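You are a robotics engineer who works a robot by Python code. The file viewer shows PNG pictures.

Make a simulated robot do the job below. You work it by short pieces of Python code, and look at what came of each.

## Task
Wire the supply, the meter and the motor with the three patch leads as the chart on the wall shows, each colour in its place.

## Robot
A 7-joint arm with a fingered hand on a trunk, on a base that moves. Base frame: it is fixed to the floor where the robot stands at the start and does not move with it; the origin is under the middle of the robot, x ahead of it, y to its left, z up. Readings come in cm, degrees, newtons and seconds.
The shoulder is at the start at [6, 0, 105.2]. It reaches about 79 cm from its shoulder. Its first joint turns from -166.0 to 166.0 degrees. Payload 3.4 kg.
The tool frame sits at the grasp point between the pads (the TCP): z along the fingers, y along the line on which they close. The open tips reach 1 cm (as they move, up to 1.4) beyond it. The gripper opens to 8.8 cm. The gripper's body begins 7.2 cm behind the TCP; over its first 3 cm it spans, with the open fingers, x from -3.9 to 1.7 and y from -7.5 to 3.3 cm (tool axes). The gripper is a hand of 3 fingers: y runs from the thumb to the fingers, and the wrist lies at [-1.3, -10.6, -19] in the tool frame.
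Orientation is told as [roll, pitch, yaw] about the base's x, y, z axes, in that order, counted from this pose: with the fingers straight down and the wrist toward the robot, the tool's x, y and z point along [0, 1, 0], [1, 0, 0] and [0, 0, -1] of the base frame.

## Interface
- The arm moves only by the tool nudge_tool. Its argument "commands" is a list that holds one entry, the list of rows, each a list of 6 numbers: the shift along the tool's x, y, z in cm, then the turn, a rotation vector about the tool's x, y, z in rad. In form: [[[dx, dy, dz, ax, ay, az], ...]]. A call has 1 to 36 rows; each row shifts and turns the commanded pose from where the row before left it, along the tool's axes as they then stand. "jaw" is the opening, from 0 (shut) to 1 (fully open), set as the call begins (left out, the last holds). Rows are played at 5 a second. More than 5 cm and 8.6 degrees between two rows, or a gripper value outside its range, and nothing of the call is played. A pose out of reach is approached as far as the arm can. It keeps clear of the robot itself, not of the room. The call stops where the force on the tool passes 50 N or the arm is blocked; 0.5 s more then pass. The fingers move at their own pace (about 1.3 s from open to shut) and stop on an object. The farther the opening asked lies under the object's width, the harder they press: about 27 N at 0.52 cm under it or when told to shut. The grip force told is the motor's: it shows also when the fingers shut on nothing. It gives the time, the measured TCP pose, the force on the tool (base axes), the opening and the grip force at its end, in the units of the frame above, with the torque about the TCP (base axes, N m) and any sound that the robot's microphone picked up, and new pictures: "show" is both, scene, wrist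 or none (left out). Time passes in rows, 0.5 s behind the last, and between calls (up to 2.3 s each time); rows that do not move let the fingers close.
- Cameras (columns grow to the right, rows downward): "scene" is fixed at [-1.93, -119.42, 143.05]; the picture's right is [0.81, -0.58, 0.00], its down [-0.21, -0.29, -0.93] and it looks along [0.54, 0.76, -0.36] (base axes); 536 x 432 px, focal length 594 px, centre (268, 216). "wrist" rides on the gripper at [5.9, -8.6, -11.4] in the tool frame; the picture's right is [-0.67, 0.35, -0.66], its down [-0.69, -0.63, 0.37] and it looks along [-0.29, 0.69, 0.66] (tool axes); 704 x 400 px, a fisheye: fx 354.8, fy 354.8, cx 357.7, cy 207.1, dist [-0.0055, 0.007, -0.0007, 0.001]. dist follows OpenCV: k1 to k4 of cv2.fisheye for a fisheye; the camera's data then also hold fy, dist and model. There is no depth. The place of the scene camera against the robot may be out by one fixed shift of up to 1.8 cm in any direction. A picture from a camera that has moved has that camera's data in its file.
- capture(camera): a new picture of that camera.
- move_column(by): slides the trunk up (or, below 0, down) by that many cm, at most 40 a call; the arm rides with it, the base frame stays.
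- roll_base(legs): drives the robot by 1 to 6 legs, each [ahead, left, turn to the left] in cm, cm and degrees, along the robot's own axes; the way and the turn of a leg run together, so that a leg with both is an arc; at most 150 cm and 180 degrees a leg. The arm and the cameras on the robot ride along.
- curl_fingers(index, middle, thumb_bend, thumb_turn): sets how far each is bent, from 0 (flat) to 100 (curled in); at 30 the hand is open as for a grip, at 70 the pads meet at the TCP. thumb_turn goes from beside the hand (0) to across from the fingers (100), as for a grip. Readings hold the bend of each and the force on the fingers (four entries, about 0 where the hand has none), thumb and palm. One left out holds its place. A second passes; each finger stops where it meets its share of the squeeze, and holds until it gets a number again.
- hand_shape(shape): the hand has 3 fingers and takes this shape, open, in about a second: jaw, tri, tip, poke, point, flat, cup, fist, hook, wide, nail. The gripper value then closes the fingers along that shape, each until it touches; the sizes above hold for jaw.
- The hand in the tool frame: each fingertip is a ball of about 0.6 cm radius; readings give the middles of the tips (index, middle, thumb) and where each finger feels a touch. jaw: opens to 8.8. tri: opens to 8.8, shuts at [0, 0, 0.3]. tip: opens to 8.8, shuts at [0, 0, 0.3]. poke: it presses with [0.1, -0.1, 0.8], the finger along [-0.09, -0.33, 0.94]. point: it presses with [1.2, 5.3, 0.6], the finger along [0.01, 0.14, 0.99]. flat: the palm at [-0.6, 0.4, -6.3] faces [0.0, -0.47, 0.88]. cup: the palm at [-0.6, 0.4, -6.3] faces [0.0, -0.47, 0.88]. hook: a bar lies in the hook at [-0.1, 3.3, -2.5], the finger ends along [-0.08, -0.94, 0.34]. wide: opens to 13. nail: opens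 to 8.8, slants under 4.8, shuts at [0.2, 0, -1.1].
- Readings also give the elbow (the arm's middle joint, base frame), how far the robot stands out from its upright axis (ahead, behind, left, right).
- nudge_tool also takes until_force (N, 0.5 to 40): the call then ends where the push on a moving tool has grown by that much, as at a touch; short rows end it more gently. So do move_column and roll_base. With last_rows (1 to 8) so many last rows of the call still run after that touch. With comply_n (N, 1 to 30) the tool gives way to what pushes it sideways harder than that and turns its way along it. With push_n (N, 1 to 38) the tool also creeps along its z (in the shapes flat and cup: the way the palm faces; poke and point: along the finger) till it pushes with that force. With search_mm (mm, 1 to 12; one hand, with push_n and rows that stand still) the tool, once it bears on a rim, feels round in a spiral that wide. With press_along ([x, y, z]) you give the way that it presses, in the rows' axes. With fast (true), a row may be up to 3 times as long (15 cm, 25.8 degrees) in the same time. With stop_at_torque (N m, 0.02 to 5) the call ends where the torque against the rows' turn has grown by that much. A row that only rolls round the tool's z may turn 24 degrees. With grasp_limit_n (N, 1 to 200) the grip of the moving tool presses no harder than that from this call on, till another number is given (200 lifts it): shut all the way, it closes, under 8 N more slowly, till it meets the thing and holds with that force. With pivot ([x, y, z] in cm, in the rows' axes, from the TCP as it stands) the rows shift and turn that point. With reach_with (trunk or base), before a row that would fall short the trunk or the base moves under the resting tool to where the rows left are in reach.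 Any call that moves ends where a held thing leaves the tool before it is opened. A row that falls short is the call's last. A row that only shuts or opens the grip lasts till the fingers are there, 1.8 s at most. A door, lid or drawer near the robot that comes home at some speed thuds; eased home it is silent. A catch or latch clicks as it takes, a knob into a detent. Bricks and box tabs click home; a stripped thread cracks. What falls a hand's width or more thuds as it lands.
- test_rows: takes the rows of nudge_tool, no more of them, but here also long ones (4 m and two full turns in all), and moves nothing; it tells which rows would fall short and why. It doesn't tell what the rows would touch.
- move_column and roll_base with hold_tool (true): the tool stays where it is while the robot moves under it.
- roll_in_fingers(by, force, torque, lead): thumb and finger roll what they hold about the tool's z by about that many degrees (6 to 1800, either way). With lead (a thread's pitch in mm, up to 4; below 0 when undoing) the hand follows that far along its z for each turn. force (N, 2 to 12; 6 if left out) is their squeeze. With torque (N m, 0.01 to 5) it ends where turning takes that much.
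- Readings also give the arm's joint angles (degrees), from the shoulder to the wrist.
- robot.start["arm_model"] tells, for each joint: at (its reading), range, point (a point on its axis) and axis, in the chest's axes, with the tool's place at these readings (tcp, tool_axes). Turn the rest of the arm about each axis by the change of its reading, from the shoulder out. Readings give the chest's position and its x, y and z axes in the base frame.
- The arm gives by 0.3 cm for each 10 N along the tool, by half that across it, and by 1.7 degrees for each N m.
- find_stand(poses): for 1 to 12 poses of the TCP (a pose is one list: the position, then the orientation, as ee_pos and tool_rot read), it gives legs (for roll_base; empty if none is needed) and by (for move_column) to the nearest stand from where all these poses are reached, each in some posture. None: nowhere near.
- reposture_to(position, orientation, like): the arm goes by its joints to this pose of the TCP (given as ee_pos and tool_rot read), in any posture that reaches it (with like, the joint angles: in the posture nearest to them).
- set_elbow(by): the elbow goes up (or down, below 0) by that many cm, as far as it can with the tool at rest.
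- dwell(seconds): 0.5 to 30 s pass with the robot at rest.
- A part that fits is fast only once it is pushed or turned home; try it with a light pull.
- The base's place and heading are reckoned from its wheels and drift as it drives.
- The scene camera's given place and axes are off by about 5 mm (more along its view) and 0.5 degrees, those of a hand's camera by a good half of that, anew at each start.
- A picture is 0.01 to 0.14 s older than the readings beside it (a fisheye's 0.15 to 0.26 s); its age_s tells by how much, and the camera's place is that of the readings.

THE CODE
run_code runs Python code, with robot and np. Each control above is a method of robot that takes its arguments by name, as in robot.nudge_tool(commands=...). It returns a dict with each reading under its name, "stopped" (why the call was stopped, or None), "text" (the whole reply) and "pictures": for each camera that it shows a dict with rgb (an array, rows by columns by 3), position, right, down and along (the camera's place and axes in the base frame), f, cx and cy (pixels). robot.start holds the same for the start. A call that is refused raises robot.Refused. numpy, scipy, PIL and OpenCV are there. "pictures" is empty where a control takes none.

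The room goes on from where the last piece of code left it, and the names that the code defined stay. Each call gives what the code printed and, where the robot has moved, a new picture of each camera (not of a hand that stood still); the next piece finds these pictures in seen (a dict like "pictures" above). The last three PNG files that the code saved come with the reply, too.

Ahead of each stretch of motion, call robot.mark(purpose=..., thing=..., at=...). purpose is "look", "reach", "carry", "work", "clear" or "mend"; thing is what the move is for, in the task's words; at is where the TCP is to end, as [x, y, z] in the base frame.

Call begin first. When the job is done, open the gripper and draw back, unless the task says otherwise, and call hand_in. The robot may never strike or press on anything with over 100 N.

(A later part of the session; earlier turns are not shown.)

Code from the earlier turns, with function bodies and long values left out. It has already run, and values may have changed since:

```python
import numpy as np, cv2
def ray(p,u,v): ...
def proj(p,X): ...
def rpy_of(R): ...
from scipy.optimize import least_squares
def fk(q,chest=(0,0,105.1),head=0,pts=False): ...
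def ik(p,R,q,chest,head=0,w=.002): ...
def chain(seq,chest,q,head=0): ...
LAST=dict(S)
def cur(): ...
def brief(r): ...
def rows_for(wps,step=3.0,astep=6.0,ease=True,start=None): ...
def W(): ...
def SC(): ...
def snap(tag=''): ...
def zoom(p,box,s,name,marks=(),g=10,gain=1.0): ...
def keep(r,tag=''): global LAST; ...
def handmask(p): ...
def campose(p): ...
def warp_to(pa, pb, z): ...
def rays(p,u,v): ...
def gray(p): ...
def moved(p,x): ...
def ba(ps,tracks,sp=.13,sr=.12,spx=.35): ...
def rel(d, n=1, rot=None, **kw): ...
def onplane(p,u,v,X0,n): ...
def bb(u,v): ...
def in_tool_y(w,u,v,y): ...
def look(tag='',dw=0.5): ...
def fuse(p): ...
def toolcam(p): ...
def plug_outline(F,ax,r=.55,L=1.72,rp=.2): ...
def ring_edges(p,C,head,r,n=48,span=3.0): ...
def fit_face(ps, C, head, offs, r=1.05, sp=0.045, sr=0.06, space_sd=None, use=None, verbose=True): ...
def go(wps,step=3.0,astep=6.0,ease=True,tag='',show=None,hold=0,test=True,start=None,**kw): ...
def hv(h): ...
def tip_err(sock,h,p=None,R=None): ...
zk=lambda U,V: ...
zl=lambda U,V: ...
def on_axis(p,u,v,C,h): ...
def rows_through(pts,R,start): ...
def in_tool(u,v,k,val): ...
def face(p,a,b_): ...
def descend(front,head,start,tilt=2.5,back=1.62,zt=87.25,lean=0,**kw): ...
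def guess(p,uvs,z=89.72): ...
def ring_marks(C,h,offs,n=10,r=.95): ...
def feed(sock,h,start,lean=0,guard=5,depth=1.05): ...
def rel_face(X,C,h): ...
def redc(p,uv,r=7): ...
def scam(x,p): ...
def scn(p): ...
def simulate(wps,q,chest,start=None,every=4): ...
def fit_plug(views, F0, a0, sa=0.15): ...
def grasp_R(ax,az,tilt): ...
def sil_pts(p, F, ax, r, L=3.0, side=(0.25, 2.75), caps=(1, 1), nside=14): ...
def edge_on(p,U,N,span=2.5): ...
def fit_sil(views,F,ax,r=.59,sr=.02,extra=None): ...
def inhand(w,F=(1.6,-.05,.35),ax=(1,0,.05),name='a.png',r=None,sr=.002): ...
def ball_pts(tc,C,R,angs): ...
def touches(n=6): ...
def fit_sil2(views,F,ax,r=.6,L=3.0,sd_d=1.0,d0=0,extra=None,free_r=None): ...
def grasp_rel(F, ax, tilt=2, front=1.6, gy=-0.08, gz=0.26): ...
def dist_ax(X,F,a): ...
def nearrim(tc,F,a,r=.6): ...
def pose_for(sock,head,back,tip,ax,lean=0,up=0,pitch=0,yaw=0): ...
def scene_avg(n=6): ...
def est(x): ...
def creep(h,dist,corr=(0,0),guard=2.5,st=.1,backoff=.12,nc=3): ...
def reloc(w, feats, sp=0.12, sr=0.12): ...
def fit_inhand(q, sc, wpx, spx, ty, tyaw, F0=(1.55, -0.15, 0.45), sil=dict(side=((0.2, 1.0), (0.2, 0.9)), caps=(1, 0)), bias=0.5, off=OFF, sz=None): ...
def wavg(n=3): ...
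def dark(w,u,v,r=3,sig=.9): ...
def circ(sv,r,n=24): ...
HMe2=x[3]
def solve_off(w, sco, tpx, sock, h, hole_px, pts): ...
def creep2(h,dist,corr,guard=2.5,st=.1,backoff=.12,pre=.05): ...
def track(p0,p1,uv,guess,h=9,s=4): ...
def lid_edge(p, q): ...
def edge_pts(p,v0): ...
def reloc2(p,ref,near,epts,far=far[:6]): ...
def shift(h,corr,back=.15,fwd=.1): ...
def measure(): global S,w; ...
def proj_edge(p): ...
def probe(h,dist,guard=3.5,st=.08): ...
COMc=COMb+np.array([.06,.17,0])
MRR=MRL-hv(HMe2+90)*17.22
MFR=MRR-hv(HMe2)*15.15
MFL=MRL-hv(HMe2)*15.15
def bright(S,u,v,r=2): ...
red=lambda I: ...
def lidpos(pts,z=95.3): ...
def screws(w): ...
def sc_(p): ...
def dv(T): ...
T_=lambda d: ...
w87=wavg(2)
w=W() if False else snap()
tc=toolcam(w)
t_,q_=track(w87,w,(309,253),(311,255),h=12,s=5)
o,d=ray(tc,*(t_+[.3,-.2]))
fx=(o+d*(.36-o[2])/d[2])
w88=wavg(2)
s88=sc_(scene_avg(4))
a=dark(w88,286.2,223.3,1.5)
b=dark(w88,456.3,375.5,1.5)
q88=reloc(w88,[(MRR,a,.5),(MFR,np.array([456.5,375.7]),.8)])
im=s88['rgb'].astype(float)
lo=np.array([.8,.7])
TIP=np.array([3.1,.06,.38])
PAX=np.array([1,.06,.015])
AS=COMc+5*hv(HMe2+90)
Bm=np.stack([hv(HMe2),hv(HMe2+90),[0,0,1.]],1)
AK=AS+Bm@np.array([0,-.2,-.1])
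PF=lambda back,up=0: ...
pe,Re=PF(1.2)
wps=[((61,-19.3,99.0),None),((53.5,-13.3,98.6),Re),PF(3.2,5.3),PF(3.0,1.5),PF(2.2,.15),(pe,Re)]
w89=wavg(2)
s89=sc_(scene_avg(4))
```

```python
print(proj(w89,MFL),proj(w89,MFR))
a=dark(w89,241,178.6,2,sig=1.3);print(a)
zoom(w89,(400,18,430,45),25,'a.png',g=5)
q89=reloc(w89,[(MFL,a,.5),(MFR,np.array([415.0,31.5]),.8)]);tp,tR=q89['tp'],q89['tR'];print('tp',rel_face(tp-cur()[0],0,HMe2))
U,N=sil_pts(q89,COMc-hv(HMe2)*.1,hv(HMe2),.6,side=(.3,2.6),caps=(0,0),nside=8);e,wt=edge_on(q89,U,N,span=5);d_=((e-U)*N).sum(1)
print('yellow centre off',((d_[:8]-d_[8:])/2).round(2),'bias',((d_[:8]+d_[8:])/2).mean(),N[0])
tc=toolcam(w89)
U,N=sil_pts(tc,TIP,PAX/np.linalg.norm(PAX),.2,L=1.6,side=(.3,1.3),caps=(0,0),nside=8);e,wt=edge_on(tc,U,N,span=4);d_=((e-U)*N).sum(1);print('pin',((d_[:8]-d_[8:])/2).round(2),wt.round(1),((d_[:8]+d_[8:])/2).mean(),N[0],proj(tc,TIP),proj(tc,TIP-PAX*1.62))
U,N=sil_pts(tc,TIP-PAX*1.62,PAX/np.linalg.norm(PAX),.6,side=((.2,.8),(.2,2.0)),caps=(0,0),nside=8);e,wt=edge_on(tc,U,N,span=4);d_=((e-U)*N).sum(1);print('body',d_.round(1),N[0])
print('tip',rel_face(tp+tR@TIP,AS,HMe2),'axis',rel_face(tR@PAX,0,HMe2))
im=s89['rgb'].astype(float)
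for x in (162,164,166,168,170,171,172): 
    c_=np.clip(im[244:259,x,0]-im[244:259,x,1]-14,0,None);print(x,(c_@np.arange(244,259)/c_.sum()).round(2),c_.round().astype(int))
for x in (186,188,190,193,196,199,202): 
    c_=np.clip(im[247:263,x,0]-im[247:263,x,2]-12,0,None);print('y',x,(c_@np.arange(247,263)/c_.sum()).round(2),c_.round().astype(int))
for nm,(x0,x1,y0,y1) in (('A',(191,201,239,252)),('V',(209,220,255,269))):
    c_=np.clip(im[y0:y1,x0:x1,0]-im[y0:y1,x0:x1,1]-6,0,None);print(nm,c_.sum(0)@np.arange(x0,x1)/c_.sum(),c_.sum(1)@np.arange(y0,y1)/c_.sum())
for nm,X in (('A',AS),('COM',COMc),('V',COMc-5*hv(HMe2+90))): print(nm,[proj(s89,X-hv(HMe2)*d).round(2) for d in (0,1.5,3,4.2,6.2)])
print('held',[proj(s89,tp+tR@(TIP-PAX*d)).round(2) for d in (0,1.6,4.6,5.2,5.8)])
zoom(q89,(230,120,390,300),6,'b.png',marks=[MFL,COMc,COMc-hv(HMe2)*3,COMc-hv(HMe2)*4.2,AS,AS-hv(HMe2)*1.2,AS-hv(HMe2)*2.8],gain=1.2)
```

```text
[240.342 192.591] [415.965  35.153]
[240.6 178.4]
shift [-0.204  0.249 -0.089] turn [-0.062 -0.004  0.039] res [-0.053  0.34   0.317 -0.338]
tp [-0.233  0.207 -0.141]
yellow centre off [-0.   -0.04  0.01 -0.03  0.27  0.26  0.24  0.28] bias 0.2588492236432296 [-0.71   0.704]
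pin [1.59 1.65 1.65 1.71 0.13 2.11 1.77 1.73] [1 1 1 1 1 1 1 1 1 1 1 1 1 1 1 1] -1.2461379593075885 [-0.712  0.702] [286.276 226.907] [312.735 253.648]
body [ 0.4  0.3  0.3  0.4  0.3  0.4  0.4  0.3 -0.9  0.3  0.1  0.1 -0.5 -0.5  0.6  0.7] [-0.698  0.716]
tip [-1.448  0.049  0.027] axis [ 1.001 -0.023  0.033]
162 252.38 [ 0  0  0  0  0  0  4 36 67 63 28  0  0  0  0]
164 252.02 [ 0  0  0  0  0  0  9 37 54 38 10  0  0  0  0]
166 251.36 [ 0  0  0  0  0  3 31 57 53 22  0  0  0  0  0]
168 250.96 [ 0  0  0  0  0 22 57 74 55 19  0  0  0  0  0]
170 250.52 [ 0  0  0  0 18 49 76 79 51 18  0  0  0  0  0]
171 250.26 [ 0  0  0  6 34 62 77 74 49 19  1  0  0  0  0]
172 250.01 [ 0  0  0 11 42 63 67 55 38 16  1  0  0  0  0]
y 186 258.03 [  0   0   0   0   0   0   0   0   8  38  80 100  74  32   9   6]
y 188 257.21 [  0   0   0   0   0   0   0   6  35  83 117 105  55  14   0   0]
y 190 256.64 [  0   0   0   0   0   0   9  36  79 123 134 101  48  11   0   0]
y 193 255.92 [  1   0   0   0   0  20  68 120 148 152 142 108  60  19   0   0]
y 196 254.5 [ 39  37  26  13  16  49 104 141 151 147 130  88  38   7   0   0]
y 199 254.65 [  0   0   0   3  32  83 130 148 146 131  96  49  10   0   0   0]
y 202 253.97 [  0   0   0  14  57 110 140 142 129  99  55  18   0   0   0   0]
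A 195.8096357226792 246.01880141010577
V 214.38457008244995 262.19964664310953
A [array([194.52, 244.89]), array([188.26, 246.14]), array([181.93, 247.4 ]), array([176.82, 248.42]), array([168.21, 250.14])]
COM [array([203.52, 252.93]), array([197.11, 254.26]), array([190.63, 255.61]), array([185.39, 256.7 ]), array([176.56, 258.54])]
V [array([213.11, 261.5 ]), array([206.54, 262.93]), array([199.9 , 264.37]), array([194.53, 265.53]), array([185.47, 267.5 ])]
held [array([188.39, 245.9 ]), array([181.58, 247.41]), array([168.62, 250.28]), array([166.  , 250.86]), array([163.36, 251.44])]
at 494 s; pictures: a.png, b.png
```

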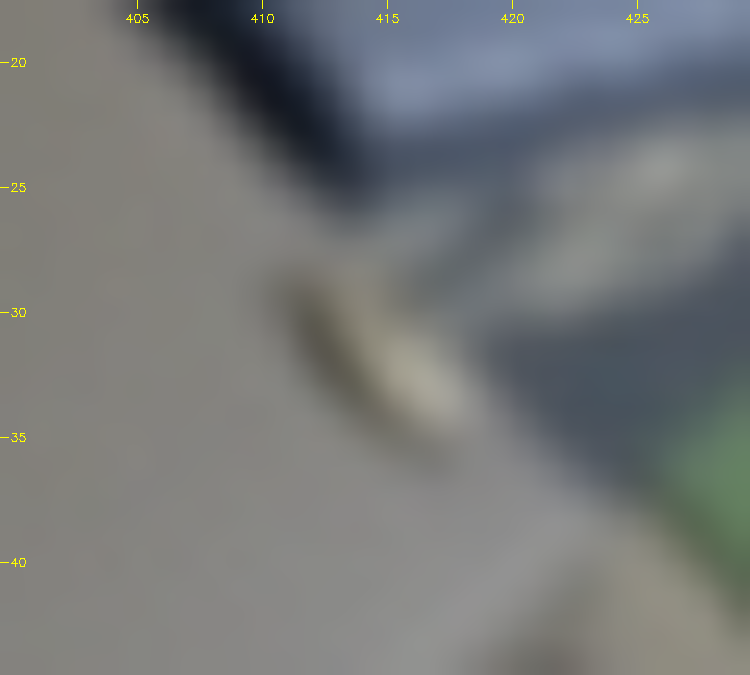

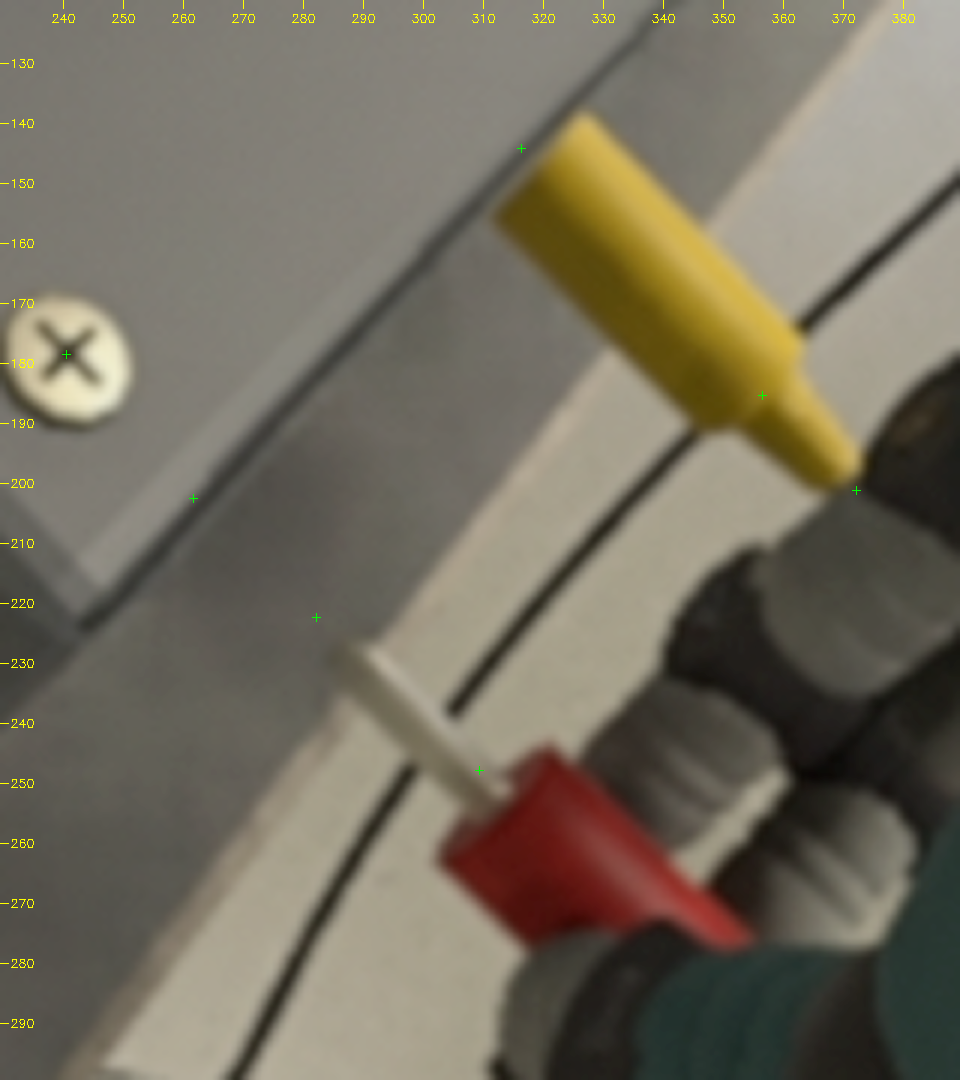

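```python
AK=cur()[0]+cur()[1]@TIP-Bm@np.array([-1.44,.085,.08])
robot.mark(purpose='work',thing='red plug into meter A',at=[float(v) for v in cur()[0]+hv(HMe2)*3.1])
r=rel(Bm@np.array([1.0,-.075,-.12]),4)
e=tip_err(AK,HMe2);print('tip',e,LAST.get('touch'))
w90=wavg(2);s90=sc_(scene_avg(3))
a=dark(w90,*(proj(w90,MFL)+[.3,-14]),4,sig=1.3);print(a)
q90=reloc(w90,[(MFL,a,.5),(MFR,proj(w90,MFR)+[-1,-3.6],2.)]);print('tip by reloc',rel_face(q90['tp']+q90['tR']@TIP,AS,HMe2))
U,N=sil_pts(q90,COMc-hv(HMe2)*.1,hv(HMe2),.6,side=(1.3,2.6),caps=(0,0),nside=8);e_,wt=edge_on(q90,U,N,span=5);d_=((e_-U)*N).sum(1)
print('yellow centre off',((d_[:8]-d_[8:])/2).round(2))
print(track(w89,w90,(311,255),(311,255),h=9,s=3))
zoom(q90,(230,120,390,300),6,'b.png',marks=[MFL,COMc,COMc-hv(HMe2)*3,COMc-hv(HMe2)*4.2,AS,AS-hv(HMe2)*.45,AS-hv(HMe2)*2.05],gain=1.2)
zoom(s90,(155,225,225,275),15,'c.png',g=5)
```

```text
{'stopped': None, 't': 494.9, 'ee_pos': [52.85, -10.1, 90.09], 'tool_rot': [2.7, 0.1, -94.3], 'force': [0.7, -0.4, -0.3], 'wrist_torque': [-0.01, -0.02, 0.01], 'finger_gap': 0.79, 'grasp_force': 12.1, 'finger forces': [5.1, 5.2, 0.1, 0.0, 10.3, 0.0], 'fingertips': [[0.6, 1.01, 0.47], [-0.81, 0.99, 0.27], [0.11, -0.98, 0.25]], 'joint angles': [-14.7, 10.5, 15.0, 125.0, -36.2, 70.4, 145.6]}
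  > touch: [[0.5, 0.63, 0.41], [-0.73, 0.51, 0.43], [0.11, -0.59, 0.26]]
  > joints allow a turn about the tool's z of: [120.0, -50.0]
tip [-0.366  0.105 -0.01 ] [[0.5, 0.63, 0.41], [-0.73, 0.51, 0.43], [0.11, -0.59, 0.26]]
[269.691 202.487]
shift [-0.311  0.24  -0.105] turn [-0.036 -0.017  0.067] res [ 0.115  0.403 -0.333 -0.865]
tip by reloc [-0.528  0.065 -0.096]
yellow centre off [1.35 1.42 1.51 1.64 1.59 1.59 1.85 1.53]
(array([310.38 , 255.276]), np.float32(0.94725156))
at 495 s; pictures: scene, wrist, b.png, c.png
```

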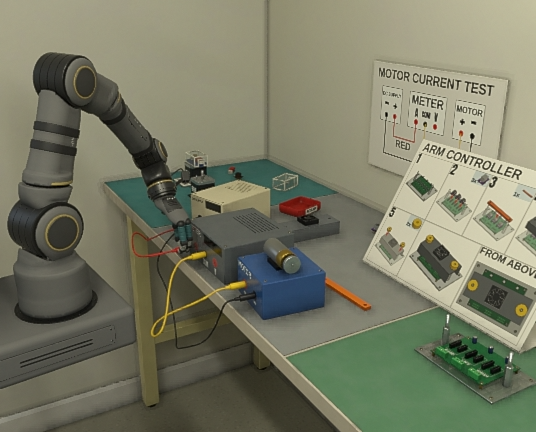

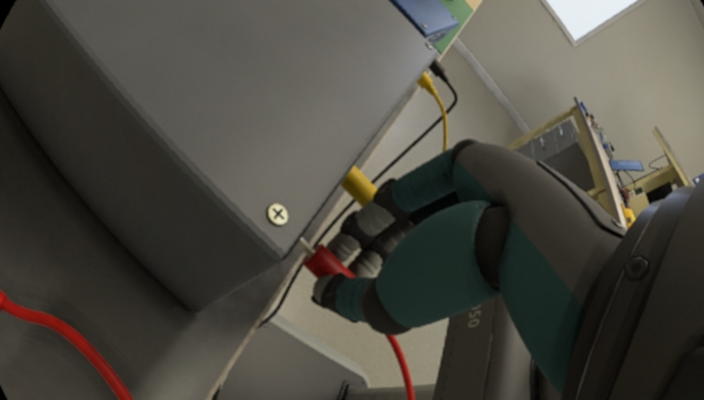

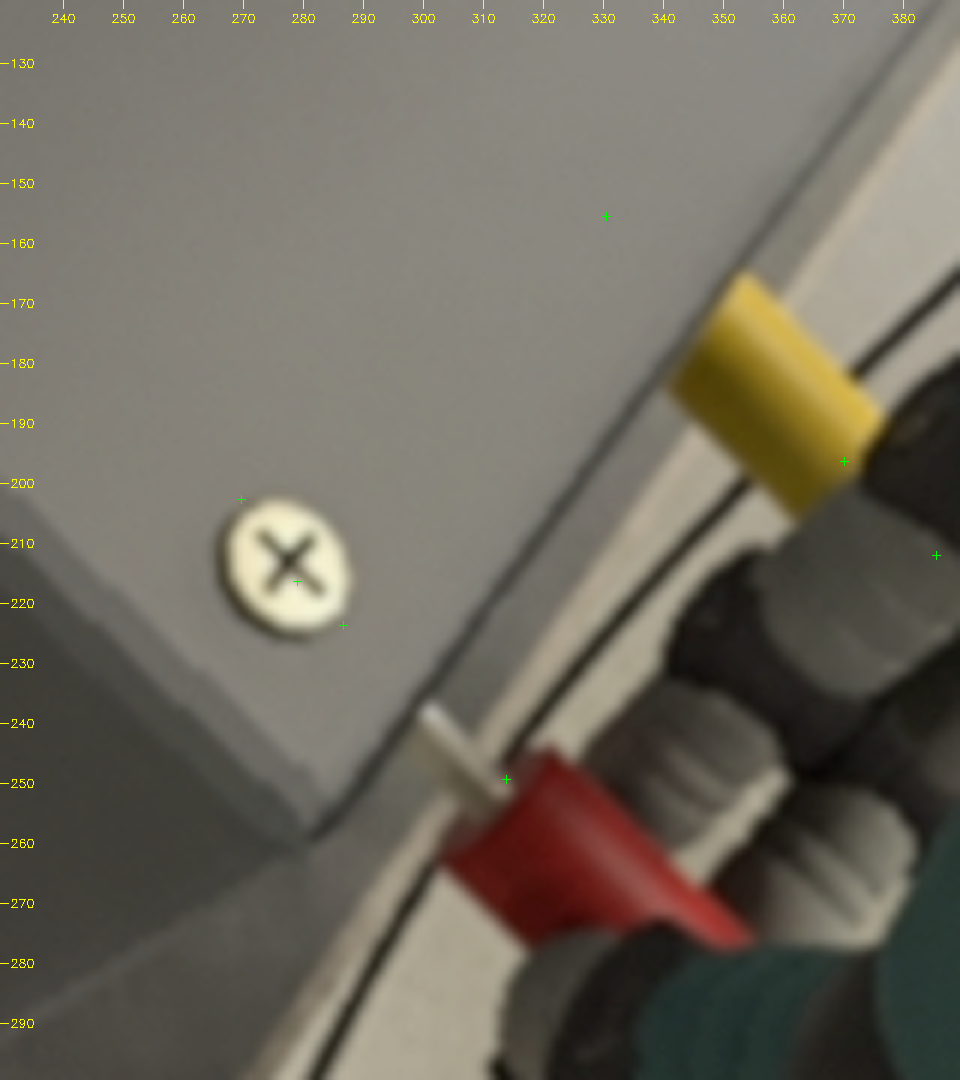

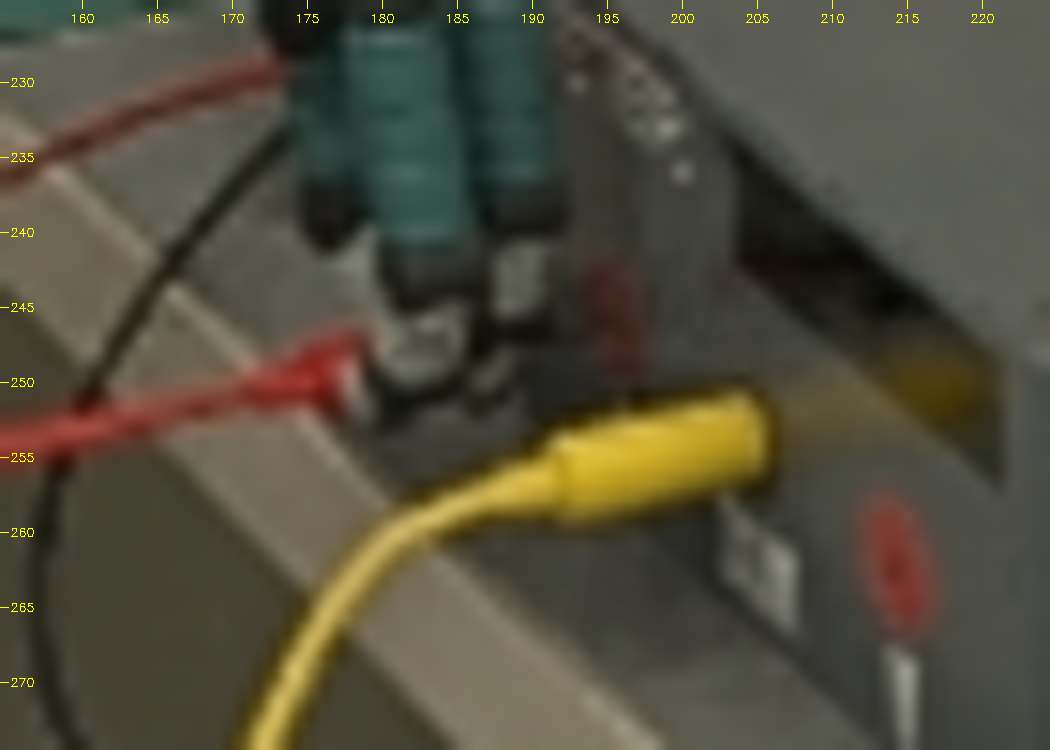

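```python
a=dark(w90,277.5,213,2,sig=1.3);print(a)
q90=reloc(w90,[(MFL,a,.5),(MFR,proj(w90,MFR)+[-1,-3.6],1.)]);print('tip by reloc',rel_face(q90['tp']+q90['tR']@TIP,AS,HMe2))
U,N=sil_pts(q90,COMc-hv(HMe2)*.1,hv(HMe2),.6,side=(1.3,2.6),caps=(0,0),nside=8);e_,wt=edge_on(q90,U,N,span=5);d_=((e_-U)*N).sum(1)
print('yellow centre off',((d_[:8]-d_[8:])/2).round(2))
tc=toolcam(w90)
U,N=sil_pts(tc,TIP-PAX*1.62,PAX/np.linalg.norm(PAX),.6,side=((.2,.8),(.2,2.0)),caps=(0,0),nside=8);e_,wt=edge_on(tc,U,N,span=4);d_=((e_-U)*N).sum(1);print('body',d_.round(1),N[0])
im=s90['rgb'].astype(float);tp,tR=q90['tp'],q90['tR']
L_=np.array([proj(s90,tp+tR@(TIP-PAX*d)) for d in (3,6)])
for x in (167,169,171,173,174,175,176): 
    c_=np.clip(im[243:258,x,0]-im[243:258,x,1]-14,0,None);v=c_@np.arange(243,258)/c_.sum();print(x,v.round(2),'dv',(v-(L_[0,1]+(x-L_[0,0])*(L_[1,1]-L_[0,1])/(L_[1,0]-L_[0,0]))).round(2))
```

```text
[277.7 213.1]
shift [-0.027  0.166 -0.094] turn [-0.042  0.008 -0.131] res [-0.407 -0.109  1.643  1.407]
tip by reloc [-0.237  0.012 -0.087]
yellow centre off [0.76 0.85 0.91 0.79 1.04 0.55 0.9  0.87]
body [ 0.4  0.3  0.3  0.4  0.3  0.3  0.4  0.4 -0.9  0.3  0.2  0.1 -0.4 -0.5  0.5  0.6] [-0.698  0.716]
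167 251.58 dv 0.31
169 251.21 dv 0.38
171 250.6 dv 0.21
173 250.19 dv 0.24
174 249.94 dv 0.21
175 249.65 dv 0.14
176 249.4 dv 0.11
at 495 s; pictures: none, as the robot has not moved
```

```python
p_,R_=cur();T_=lambda d:[float(v) for v in R_.T@d]+[0.]*3
rows=[T_(Bm@np.array([0.0,-.08,-.04]))]+[T_(hv(HMe2)*.09)]*11
r=keep(robot.nudge_tool(commands=[rows],until_force=3.5));brief(r)
print('tip',tip_err(AK,HMe2),'force',rel_face(r['force'],0,HMe2))
w91=wavg(1);s91=sc_(scene_avg(2))
zoom(w91,(250,170,410,320),6,'b.png',g=10,gain=1.2)
zoom(s91,(155,225,225,275),15,'c.png',g=5)
```

```text
{'stopped': "stopped in row 7: the force on the tool changed by as much as was asked; the commanded pose now lies on the row's line, as far along as the tool got", 't': 496.8, 'ee_pos': [52.98, -10.27, 89.95], 'tool_rot': [2.7, 0.1, -94.3], 'force': [-1.6, -0.3, -0.5], 'wrist_torque': [0.01, 0.01, 0.0], 'finger_gap': 0.7, 'grasp_force': 12.3, 'finger forces': [6.0, 4.8, 0.0, 0.1, 10.4, 0.0], 'fingertips': [[0.6, 1.01, 0.47], [-0.97, 0.87, 0.28], [0.11, -0.98, 0.25]], 'joint angles': [-14.5, 10.8, 14.7, 124.8, -36.5, 70.2, 145.3]}
  > touch: [[0.59, 0.71, 0.41], [-0.96, 0.53, 0.35], [-0.01, -0.6, 0.35]]
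  > joints allow a turn about the tool's z of: [120.0, -50.0]
  > stopped in row 7: the force on the tool changed by as much as was asked; the commanded pose now lies on the row's line, as far along as the tool got
tip [-0.217 -0.049 -0.15 ] force [-1.557 -0.477 -0.5  ]
at 497 s; pictures: scene, wrist, b.png, c.png
```

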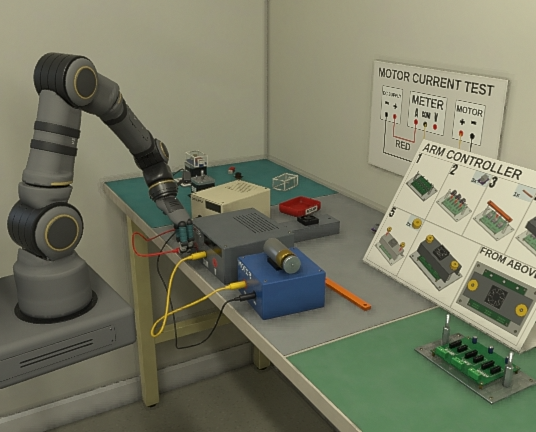

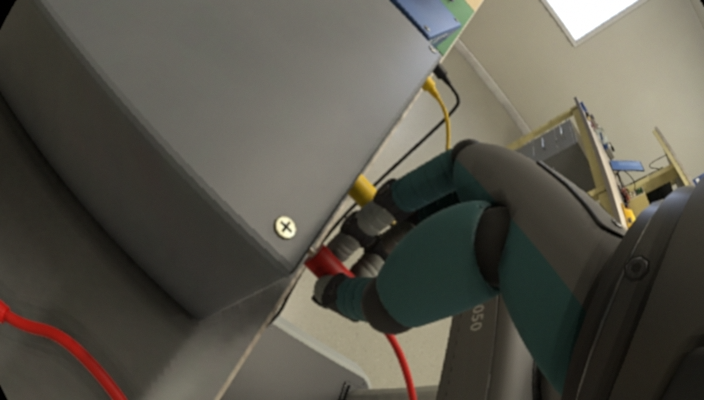

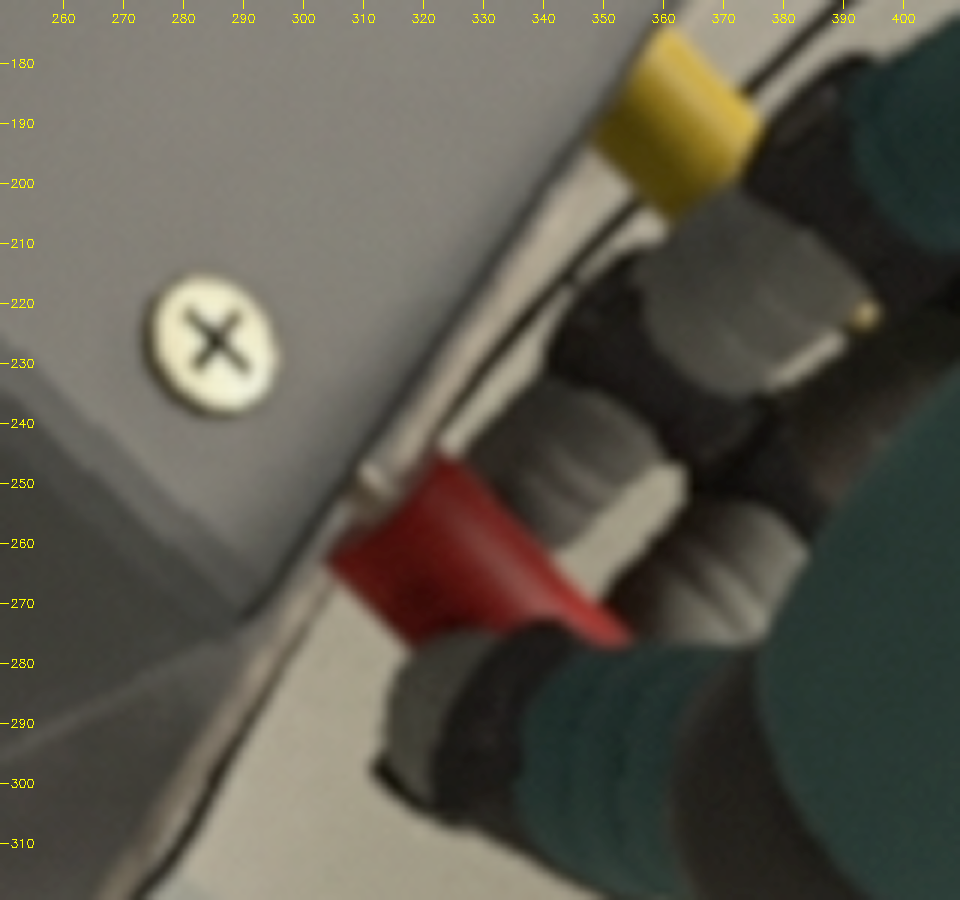

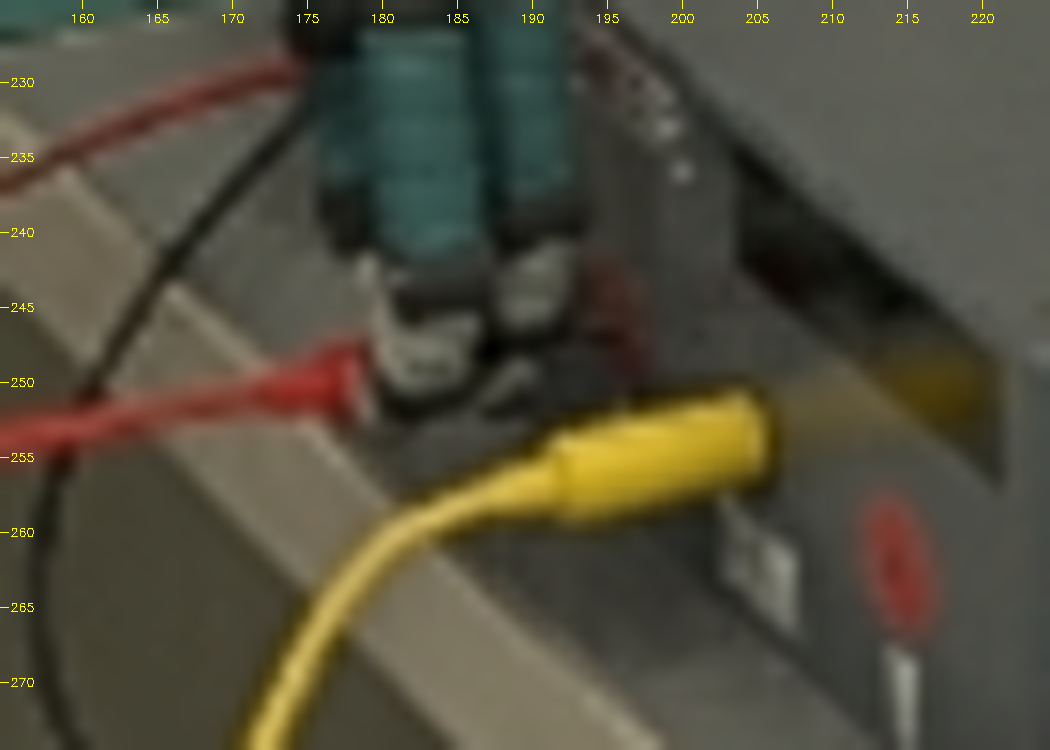

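```python
im=s91['rgb'].astype(float)
for x in range(190,199): print(x,' '.join('%3d/%3d'%(im[v,x].mean(),im[v,x,0]-im[v,x,1]) for v in range(242,251)))
robot.mark(purpose='mend',thing='red plug onto the hole of meter A',at=[float(v) for v in cur()[0]+[0,0,.14]])
r=shift(HMe2,(.03,.15),back=.38,fwd=.08)
print('tip',tip_err(AK,HMe2),LAST.get('touch'),LAST['fingertips'])
w92=wavg(2);s92=sc_(scene_avg(4))
zoom(w92,(250,170,410,320),6,'b.png',g=10,gain=1.2)
zoom(s92,(165,232,210,262),22,'c.png',g=5,gain=1.6)
zoom(s91,(165,232,210,262),22,'a.png',g=5,gain=1.6)
```

```text
190  98/ -1  85/ -1  79/ -1  95/ -2  60/ -2  19/ -1  24/  0  62/  0  54/  0
191  95/ -2  83/ -1  74/  0  84/  0  47/  1  18/  1  28/  1  33/ -1  36/  0
192  71/  0  71/  2  62/  2  44/  2  23/  3  16/  2  39/  2  34/  0  38/ -1
193  47/  3  38/  5  32/  8  31/  7  32/  6  29/  4  41/  3  36/  0  40/ -1
194  48/ 10  38/ 14  34/ 14  36/ 12  44/ 10  24/  8  37/  4  38/  3  36/  0
195  49/ 12  43/ 18  45/ 19  41/ 17  41/ 15  21/ 13  33/ 10  35/  8  36/  4
196  49/  9  49/ 15  47/ 18  42/ 19  41/ 19  29/ 19  32/ 19  32/ 16  37/ 10
197  47/  4  54/  8  55/ 12  47/ 13  45/ 16  48/ 18  38/ 18  34/ 17  31/ 10
198  49/  1  51/  2  51/  4  49/  6  49/  8  50/  9  46/ 10  44/  9  36/  6
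[0.0, 0.0, -0.1] [6.0, 4.5, 0.1, 0.1, 10.5, 0.0]
tip [-0.334 -0.083  0.035] [[0.59, 0.69, 0.41], [-1.02, 0.57, 0.43], [0.07, -0.58, 0.39]] [[0.6, 1.01, 0.47], [-1.03, 0.77, 0.33], [0.11, -0.98, 0.25]]
at 498 s; pictures: scene, wrist, b.png, c.png, a.png
```

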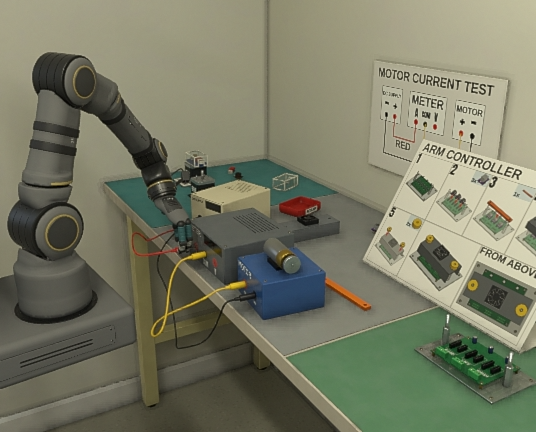

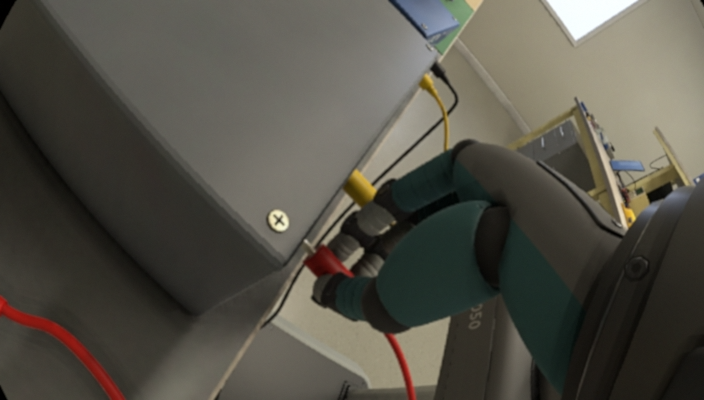

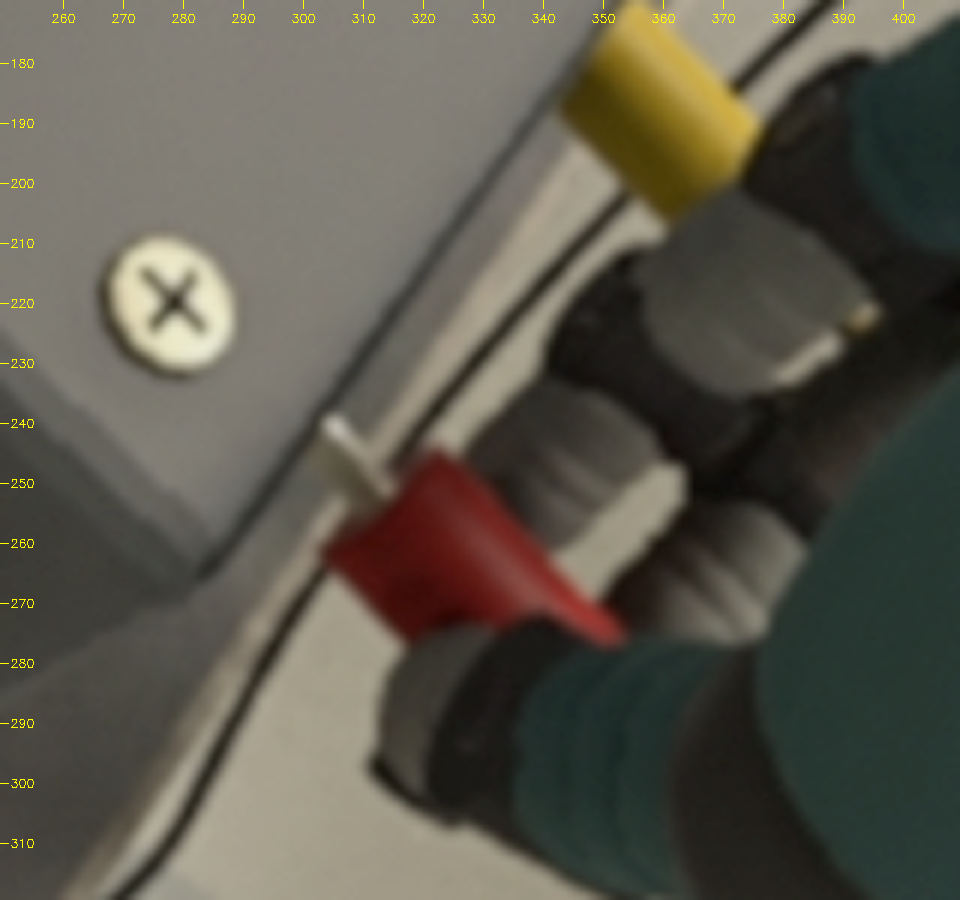

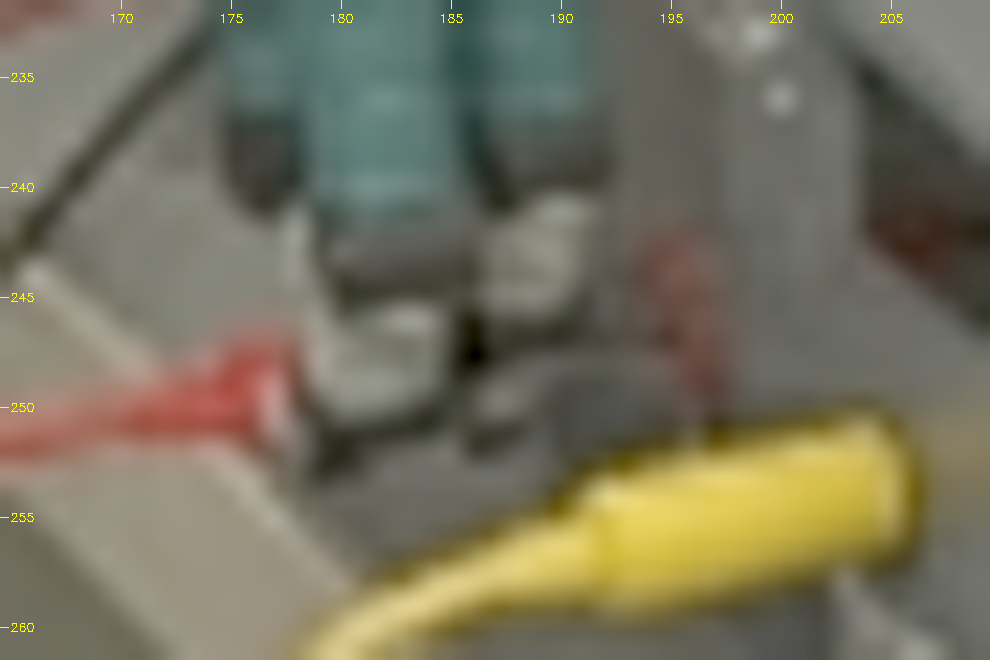

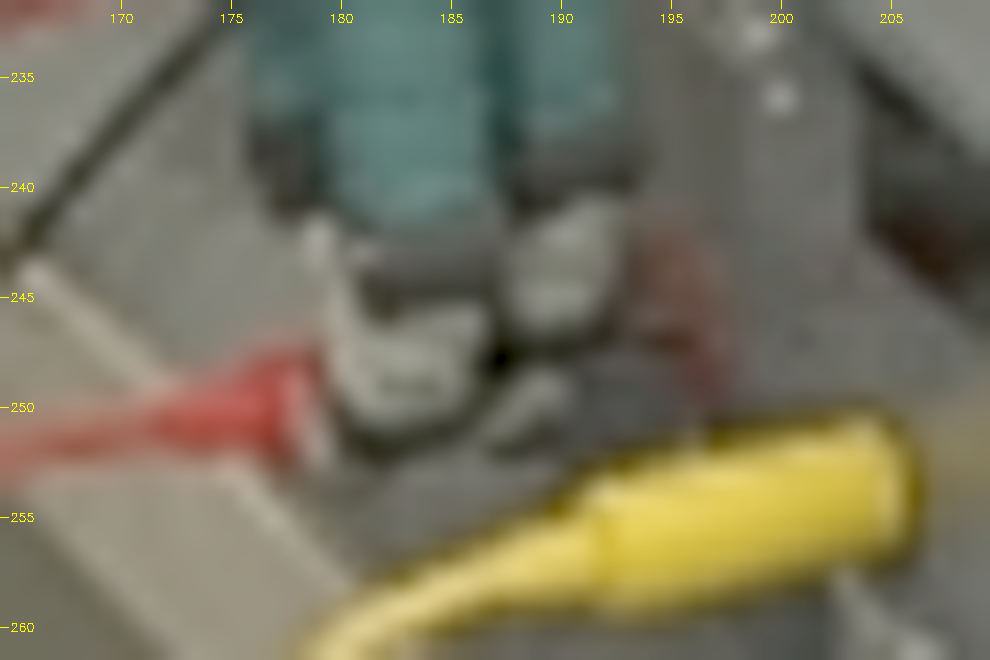

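```python
def body_fit(w_,F0,A0,ty,tz_slope):
    tc=toolcam(w_);x=np.r_[F0,A0[1],A0[2],.25];ax=lambda x:np.array([1,x[3],x[4]])/np.linalg.norm([1,x[3],x[4]])
    kw=dict(side=((.15,.85),(.15,2.0)),caps=(0,0),nside=10)
    for it in range(3):
        e,wt=edge_on(tc,*sil_pts(tc,x[:3],ax(x),.6,**kw),span=3)
        def f(x):
            U,N=sil_pts(tc,x[:3],ax(x),.6,**kw);return np.r_[(((e-U)*N).sum(1)-x[5])*wt/.3,(x[0]-F0[0])/.01,((x[:3]-ax(x)*x[0])[1]-ty)/.01,(x[4]-tz_slope)/.005,(x[5]-.25)/.2]
        s_=least_squares(f,x,loss='soft_l1');x=s_.x
    return x[:3],ax(x),s_.fun[:20]*.3
for nm,w_ in (('89',w89),('90',w90),('91',w91),('92',w92)):
    F,A,res=body_fit(w_,TIP-PAX*1.62,PAX,-.125,.015);print(nm,F,A,'tip',F+A*1.62,'px',proj(toolcam(w_),F+A*1.62),np.abs(res).mean())
a=dark(w92,278.5,220,2,sig=1.3);print(a)
zoom(w92,(415,35,450,62),25,'a.png',g=5,marks=[tuple(proj(w92,MFR)+[-1,-3.6])])
for nm,w_,px in (('90',w90,(277.7,213.1)),('91',w91,(285.5,226.3)),('92',w92,(278.5,220))):
    a=dark(w_,*px,2,sig=1.3);mfr,qq=track(w89,w_,(415.0,31.5),proj(w_,MFR)+[-1,-3.6],h=4,s=3)
    q_=reloc(w_,[(MFL,a,.5),(MFR,mfr,.8)]);F,A,res=body_fit(w_,TIP-PAX*1.62,PAX,-.125,.015)
    U,N=sil_pts(q_,COMc-hv(HMe2)*.1,hv(HMe2),.6,side=(1.7,2.4),caps=(0,0),nside=5);e_,wt=edge_on(q_,U,N,span=4);d_=((e_-U)*N).sum(1)
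    print(nm,mfr,qq,'tip',rel_face(q_['tp']+q_['tR']@(F+A*1.62),AS,HMe2),'kin',rel_face(w_['tp']+w_['tR']@(F+A*1.62),AK,HMe2),'yellow',((d_[:5]-d_[5:])/2).round(2));globals()['q'+nm]=q_
for nm,s_ in (('90',s90),('91',s91),('92',s92)):
    im=s_['rgb'].astype(float);w_=globals()['w'+nm];q_=globals()['q'+nm];F,A,res=body_fit(w_,TIP-PAX*1.62,PAX,-.125,.015)
    L_=np.array([proj(s_,q_['tp']+q_['tR']@(F-A*d)) for d in (1.5,4.5)]);out=[]
    for x in (165,167,169,171,173,174,175): 
        c_=np.clip(im[243:258,x,0]-im[243:258,x,1]-14,0,None);v=c_@np.arange(243,258)/c_.sum();out.append((v-(L_[0,1]+(x-L_[0,0])*(L_[1,1]-L_[0,1])/(L_[1,0]-L_[0,0]))).round(2))
    print(nm,'dv',np.array(out))
```

```text
89 [ 1.48  -0.06   0.349] [0.999 0.044 0.015] tip [3.098 0.011 0.373] px [285.835 227.661] 0.1943424298277697
90 [ 1.48  -0.059  0.349] [0.999 0.044 0.015] tip [3.098 0.013 0.374] px [285.848 227.641] 0.1968412223947699
91 [ 1.48  -0.012  0.358] [0.997 0.076 0.015] tip [3.095 0.111 0.383] px [286.906 226.192] 0.22397481882974107
92 [1.48  0.021 0.377] [0.995 0.098 0.015] tip [3.092 0.181 0.401] px [287.508 225.3  ] 0.25718657111726473
[278.5 219.9]
shift [-0.001  0.194 -0.033] turn [-0.057  0.007  0.038] res [-0.108  0.23   0.198 -0.535]
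90 [428.961  45.265] 0.9084756 tip [-0.219  0.099 -0.02 ] kin [-0.421  0.149 -0.073] yellow [ 0.46  0.35 -0.25  0.17  0.39]
shift [ 0.107  0.175 -0.027] turn [-0.071  0.017 -0.045] res [-0.337  0.039  0.898  0.014]
91 [432.     48.312] 0.7700182 tip [ 0.109 -0.195 -0.121] kin [-0.203 -0.135 -0.181] yellow [ 0.3  -0.07  0.27  0.65  1.86]
shift [ 0.116  0.169 -0.069] turn [-0.042  0.018  0.039] res [-0.142  0.163 -0.018 -0.497]
92 [430.002  47.154] 0.85844636 tip [-0.087 -0.198 -0.047] kin [-0.408 -0.137 -0.064] yellow [0.15 0.24 1.28 0.2  0.3 ]
90 dv [0.57 0.53 0.62 0.47 0.52 0.49 0.43]
91 dv [-0.02 -0.07  0.14  0.11  0.26  0.32  0.34]
92 dv [-0.09 -0.05 -0.08 -0.03  0.14  0.08 -0.  ]
at 498 s; pictures: a.png
```

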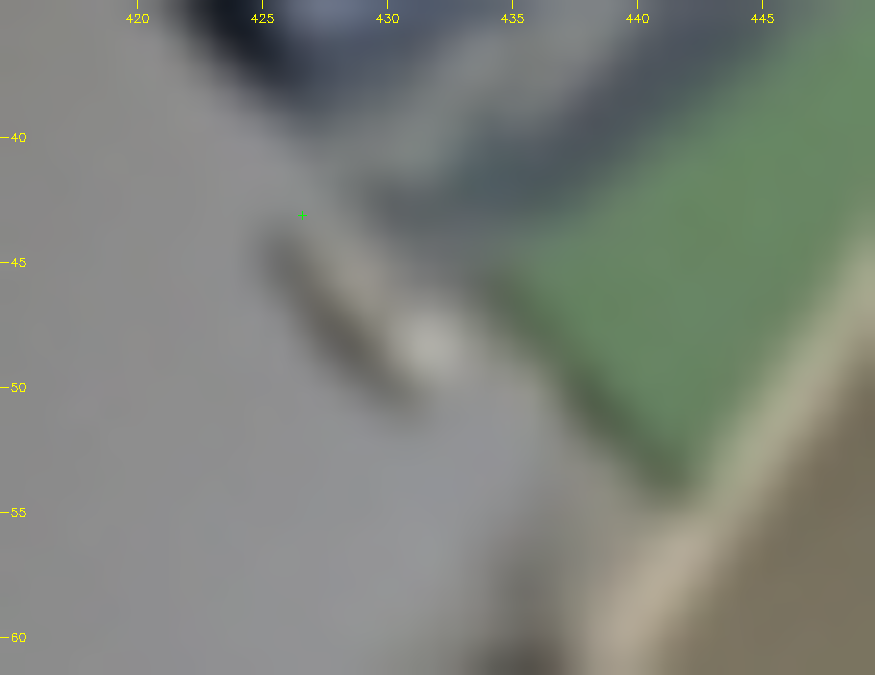

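```python
TIP=np.array([3.09,.18,.40]);PAX=np.array([1,.098,.02])
AK=cur()[0]+cur()[1]@TIP-Bm@np.array([-.12,-.138,.056])     # in = 0 where the tip meets the rim
p_,R_=cur();T_=lambda d:[float(v) for v in R_.T@d]+[0.]*3
rows=[T_(Bm@np.array([-.3,.10,-.035]))]+[T_(hv(HMe2)*.09)]*3
r=keep(robot.nudge_tool(commands=[rows]))
e=tip_err(AK,HMe2);print('tip',e,r['force'],r['fingertips'])
w93=wavg(1);F,A,res=body_fit(w93,TIP-PAX*1.62,PAX,-.125,.015);dT=F+A*1.62-TIP;print('in hand',F,A,dT)
e=e+Bm.T@(cur()[1]@dT);print('tip',e)
if np.hypot(e[1],e[2])<.075:
    rows=[T_(hv(HMe2)*.09)]*10
    r=keep(robot.nudge_tool(commands=[rows],until_force=3.2));brief(r)
    print('tip',tip_err(AK,HMe2),'force',rel_face(r['force'],0,HMe2))
w94=wavg(1);s94=sc_(scene_avg(2))
zoom(w94,(250,170,410,320),6,'b.png',g=10,gain=1.2)
zoom(s94,(165,232,210,262),22,'c.png',g=5,gain=1.6)
```

```text
tip [-0.498  0.091 -0.124] [-0.2, -0.1, 0.0] [[0.6, 1.01, 0.47], [-0.98, 0.93, 0.35], [0.11, -0.98, 0.25]]
in hand [ 1.47  -0.006  0.361] [0.997 0.081 0.015] [-0.005 -0.056 -0.014]
tip [-0.506  0.147 -0.11 ]
at 499 s; pictures: scene, wrist, b.png, c.png
```

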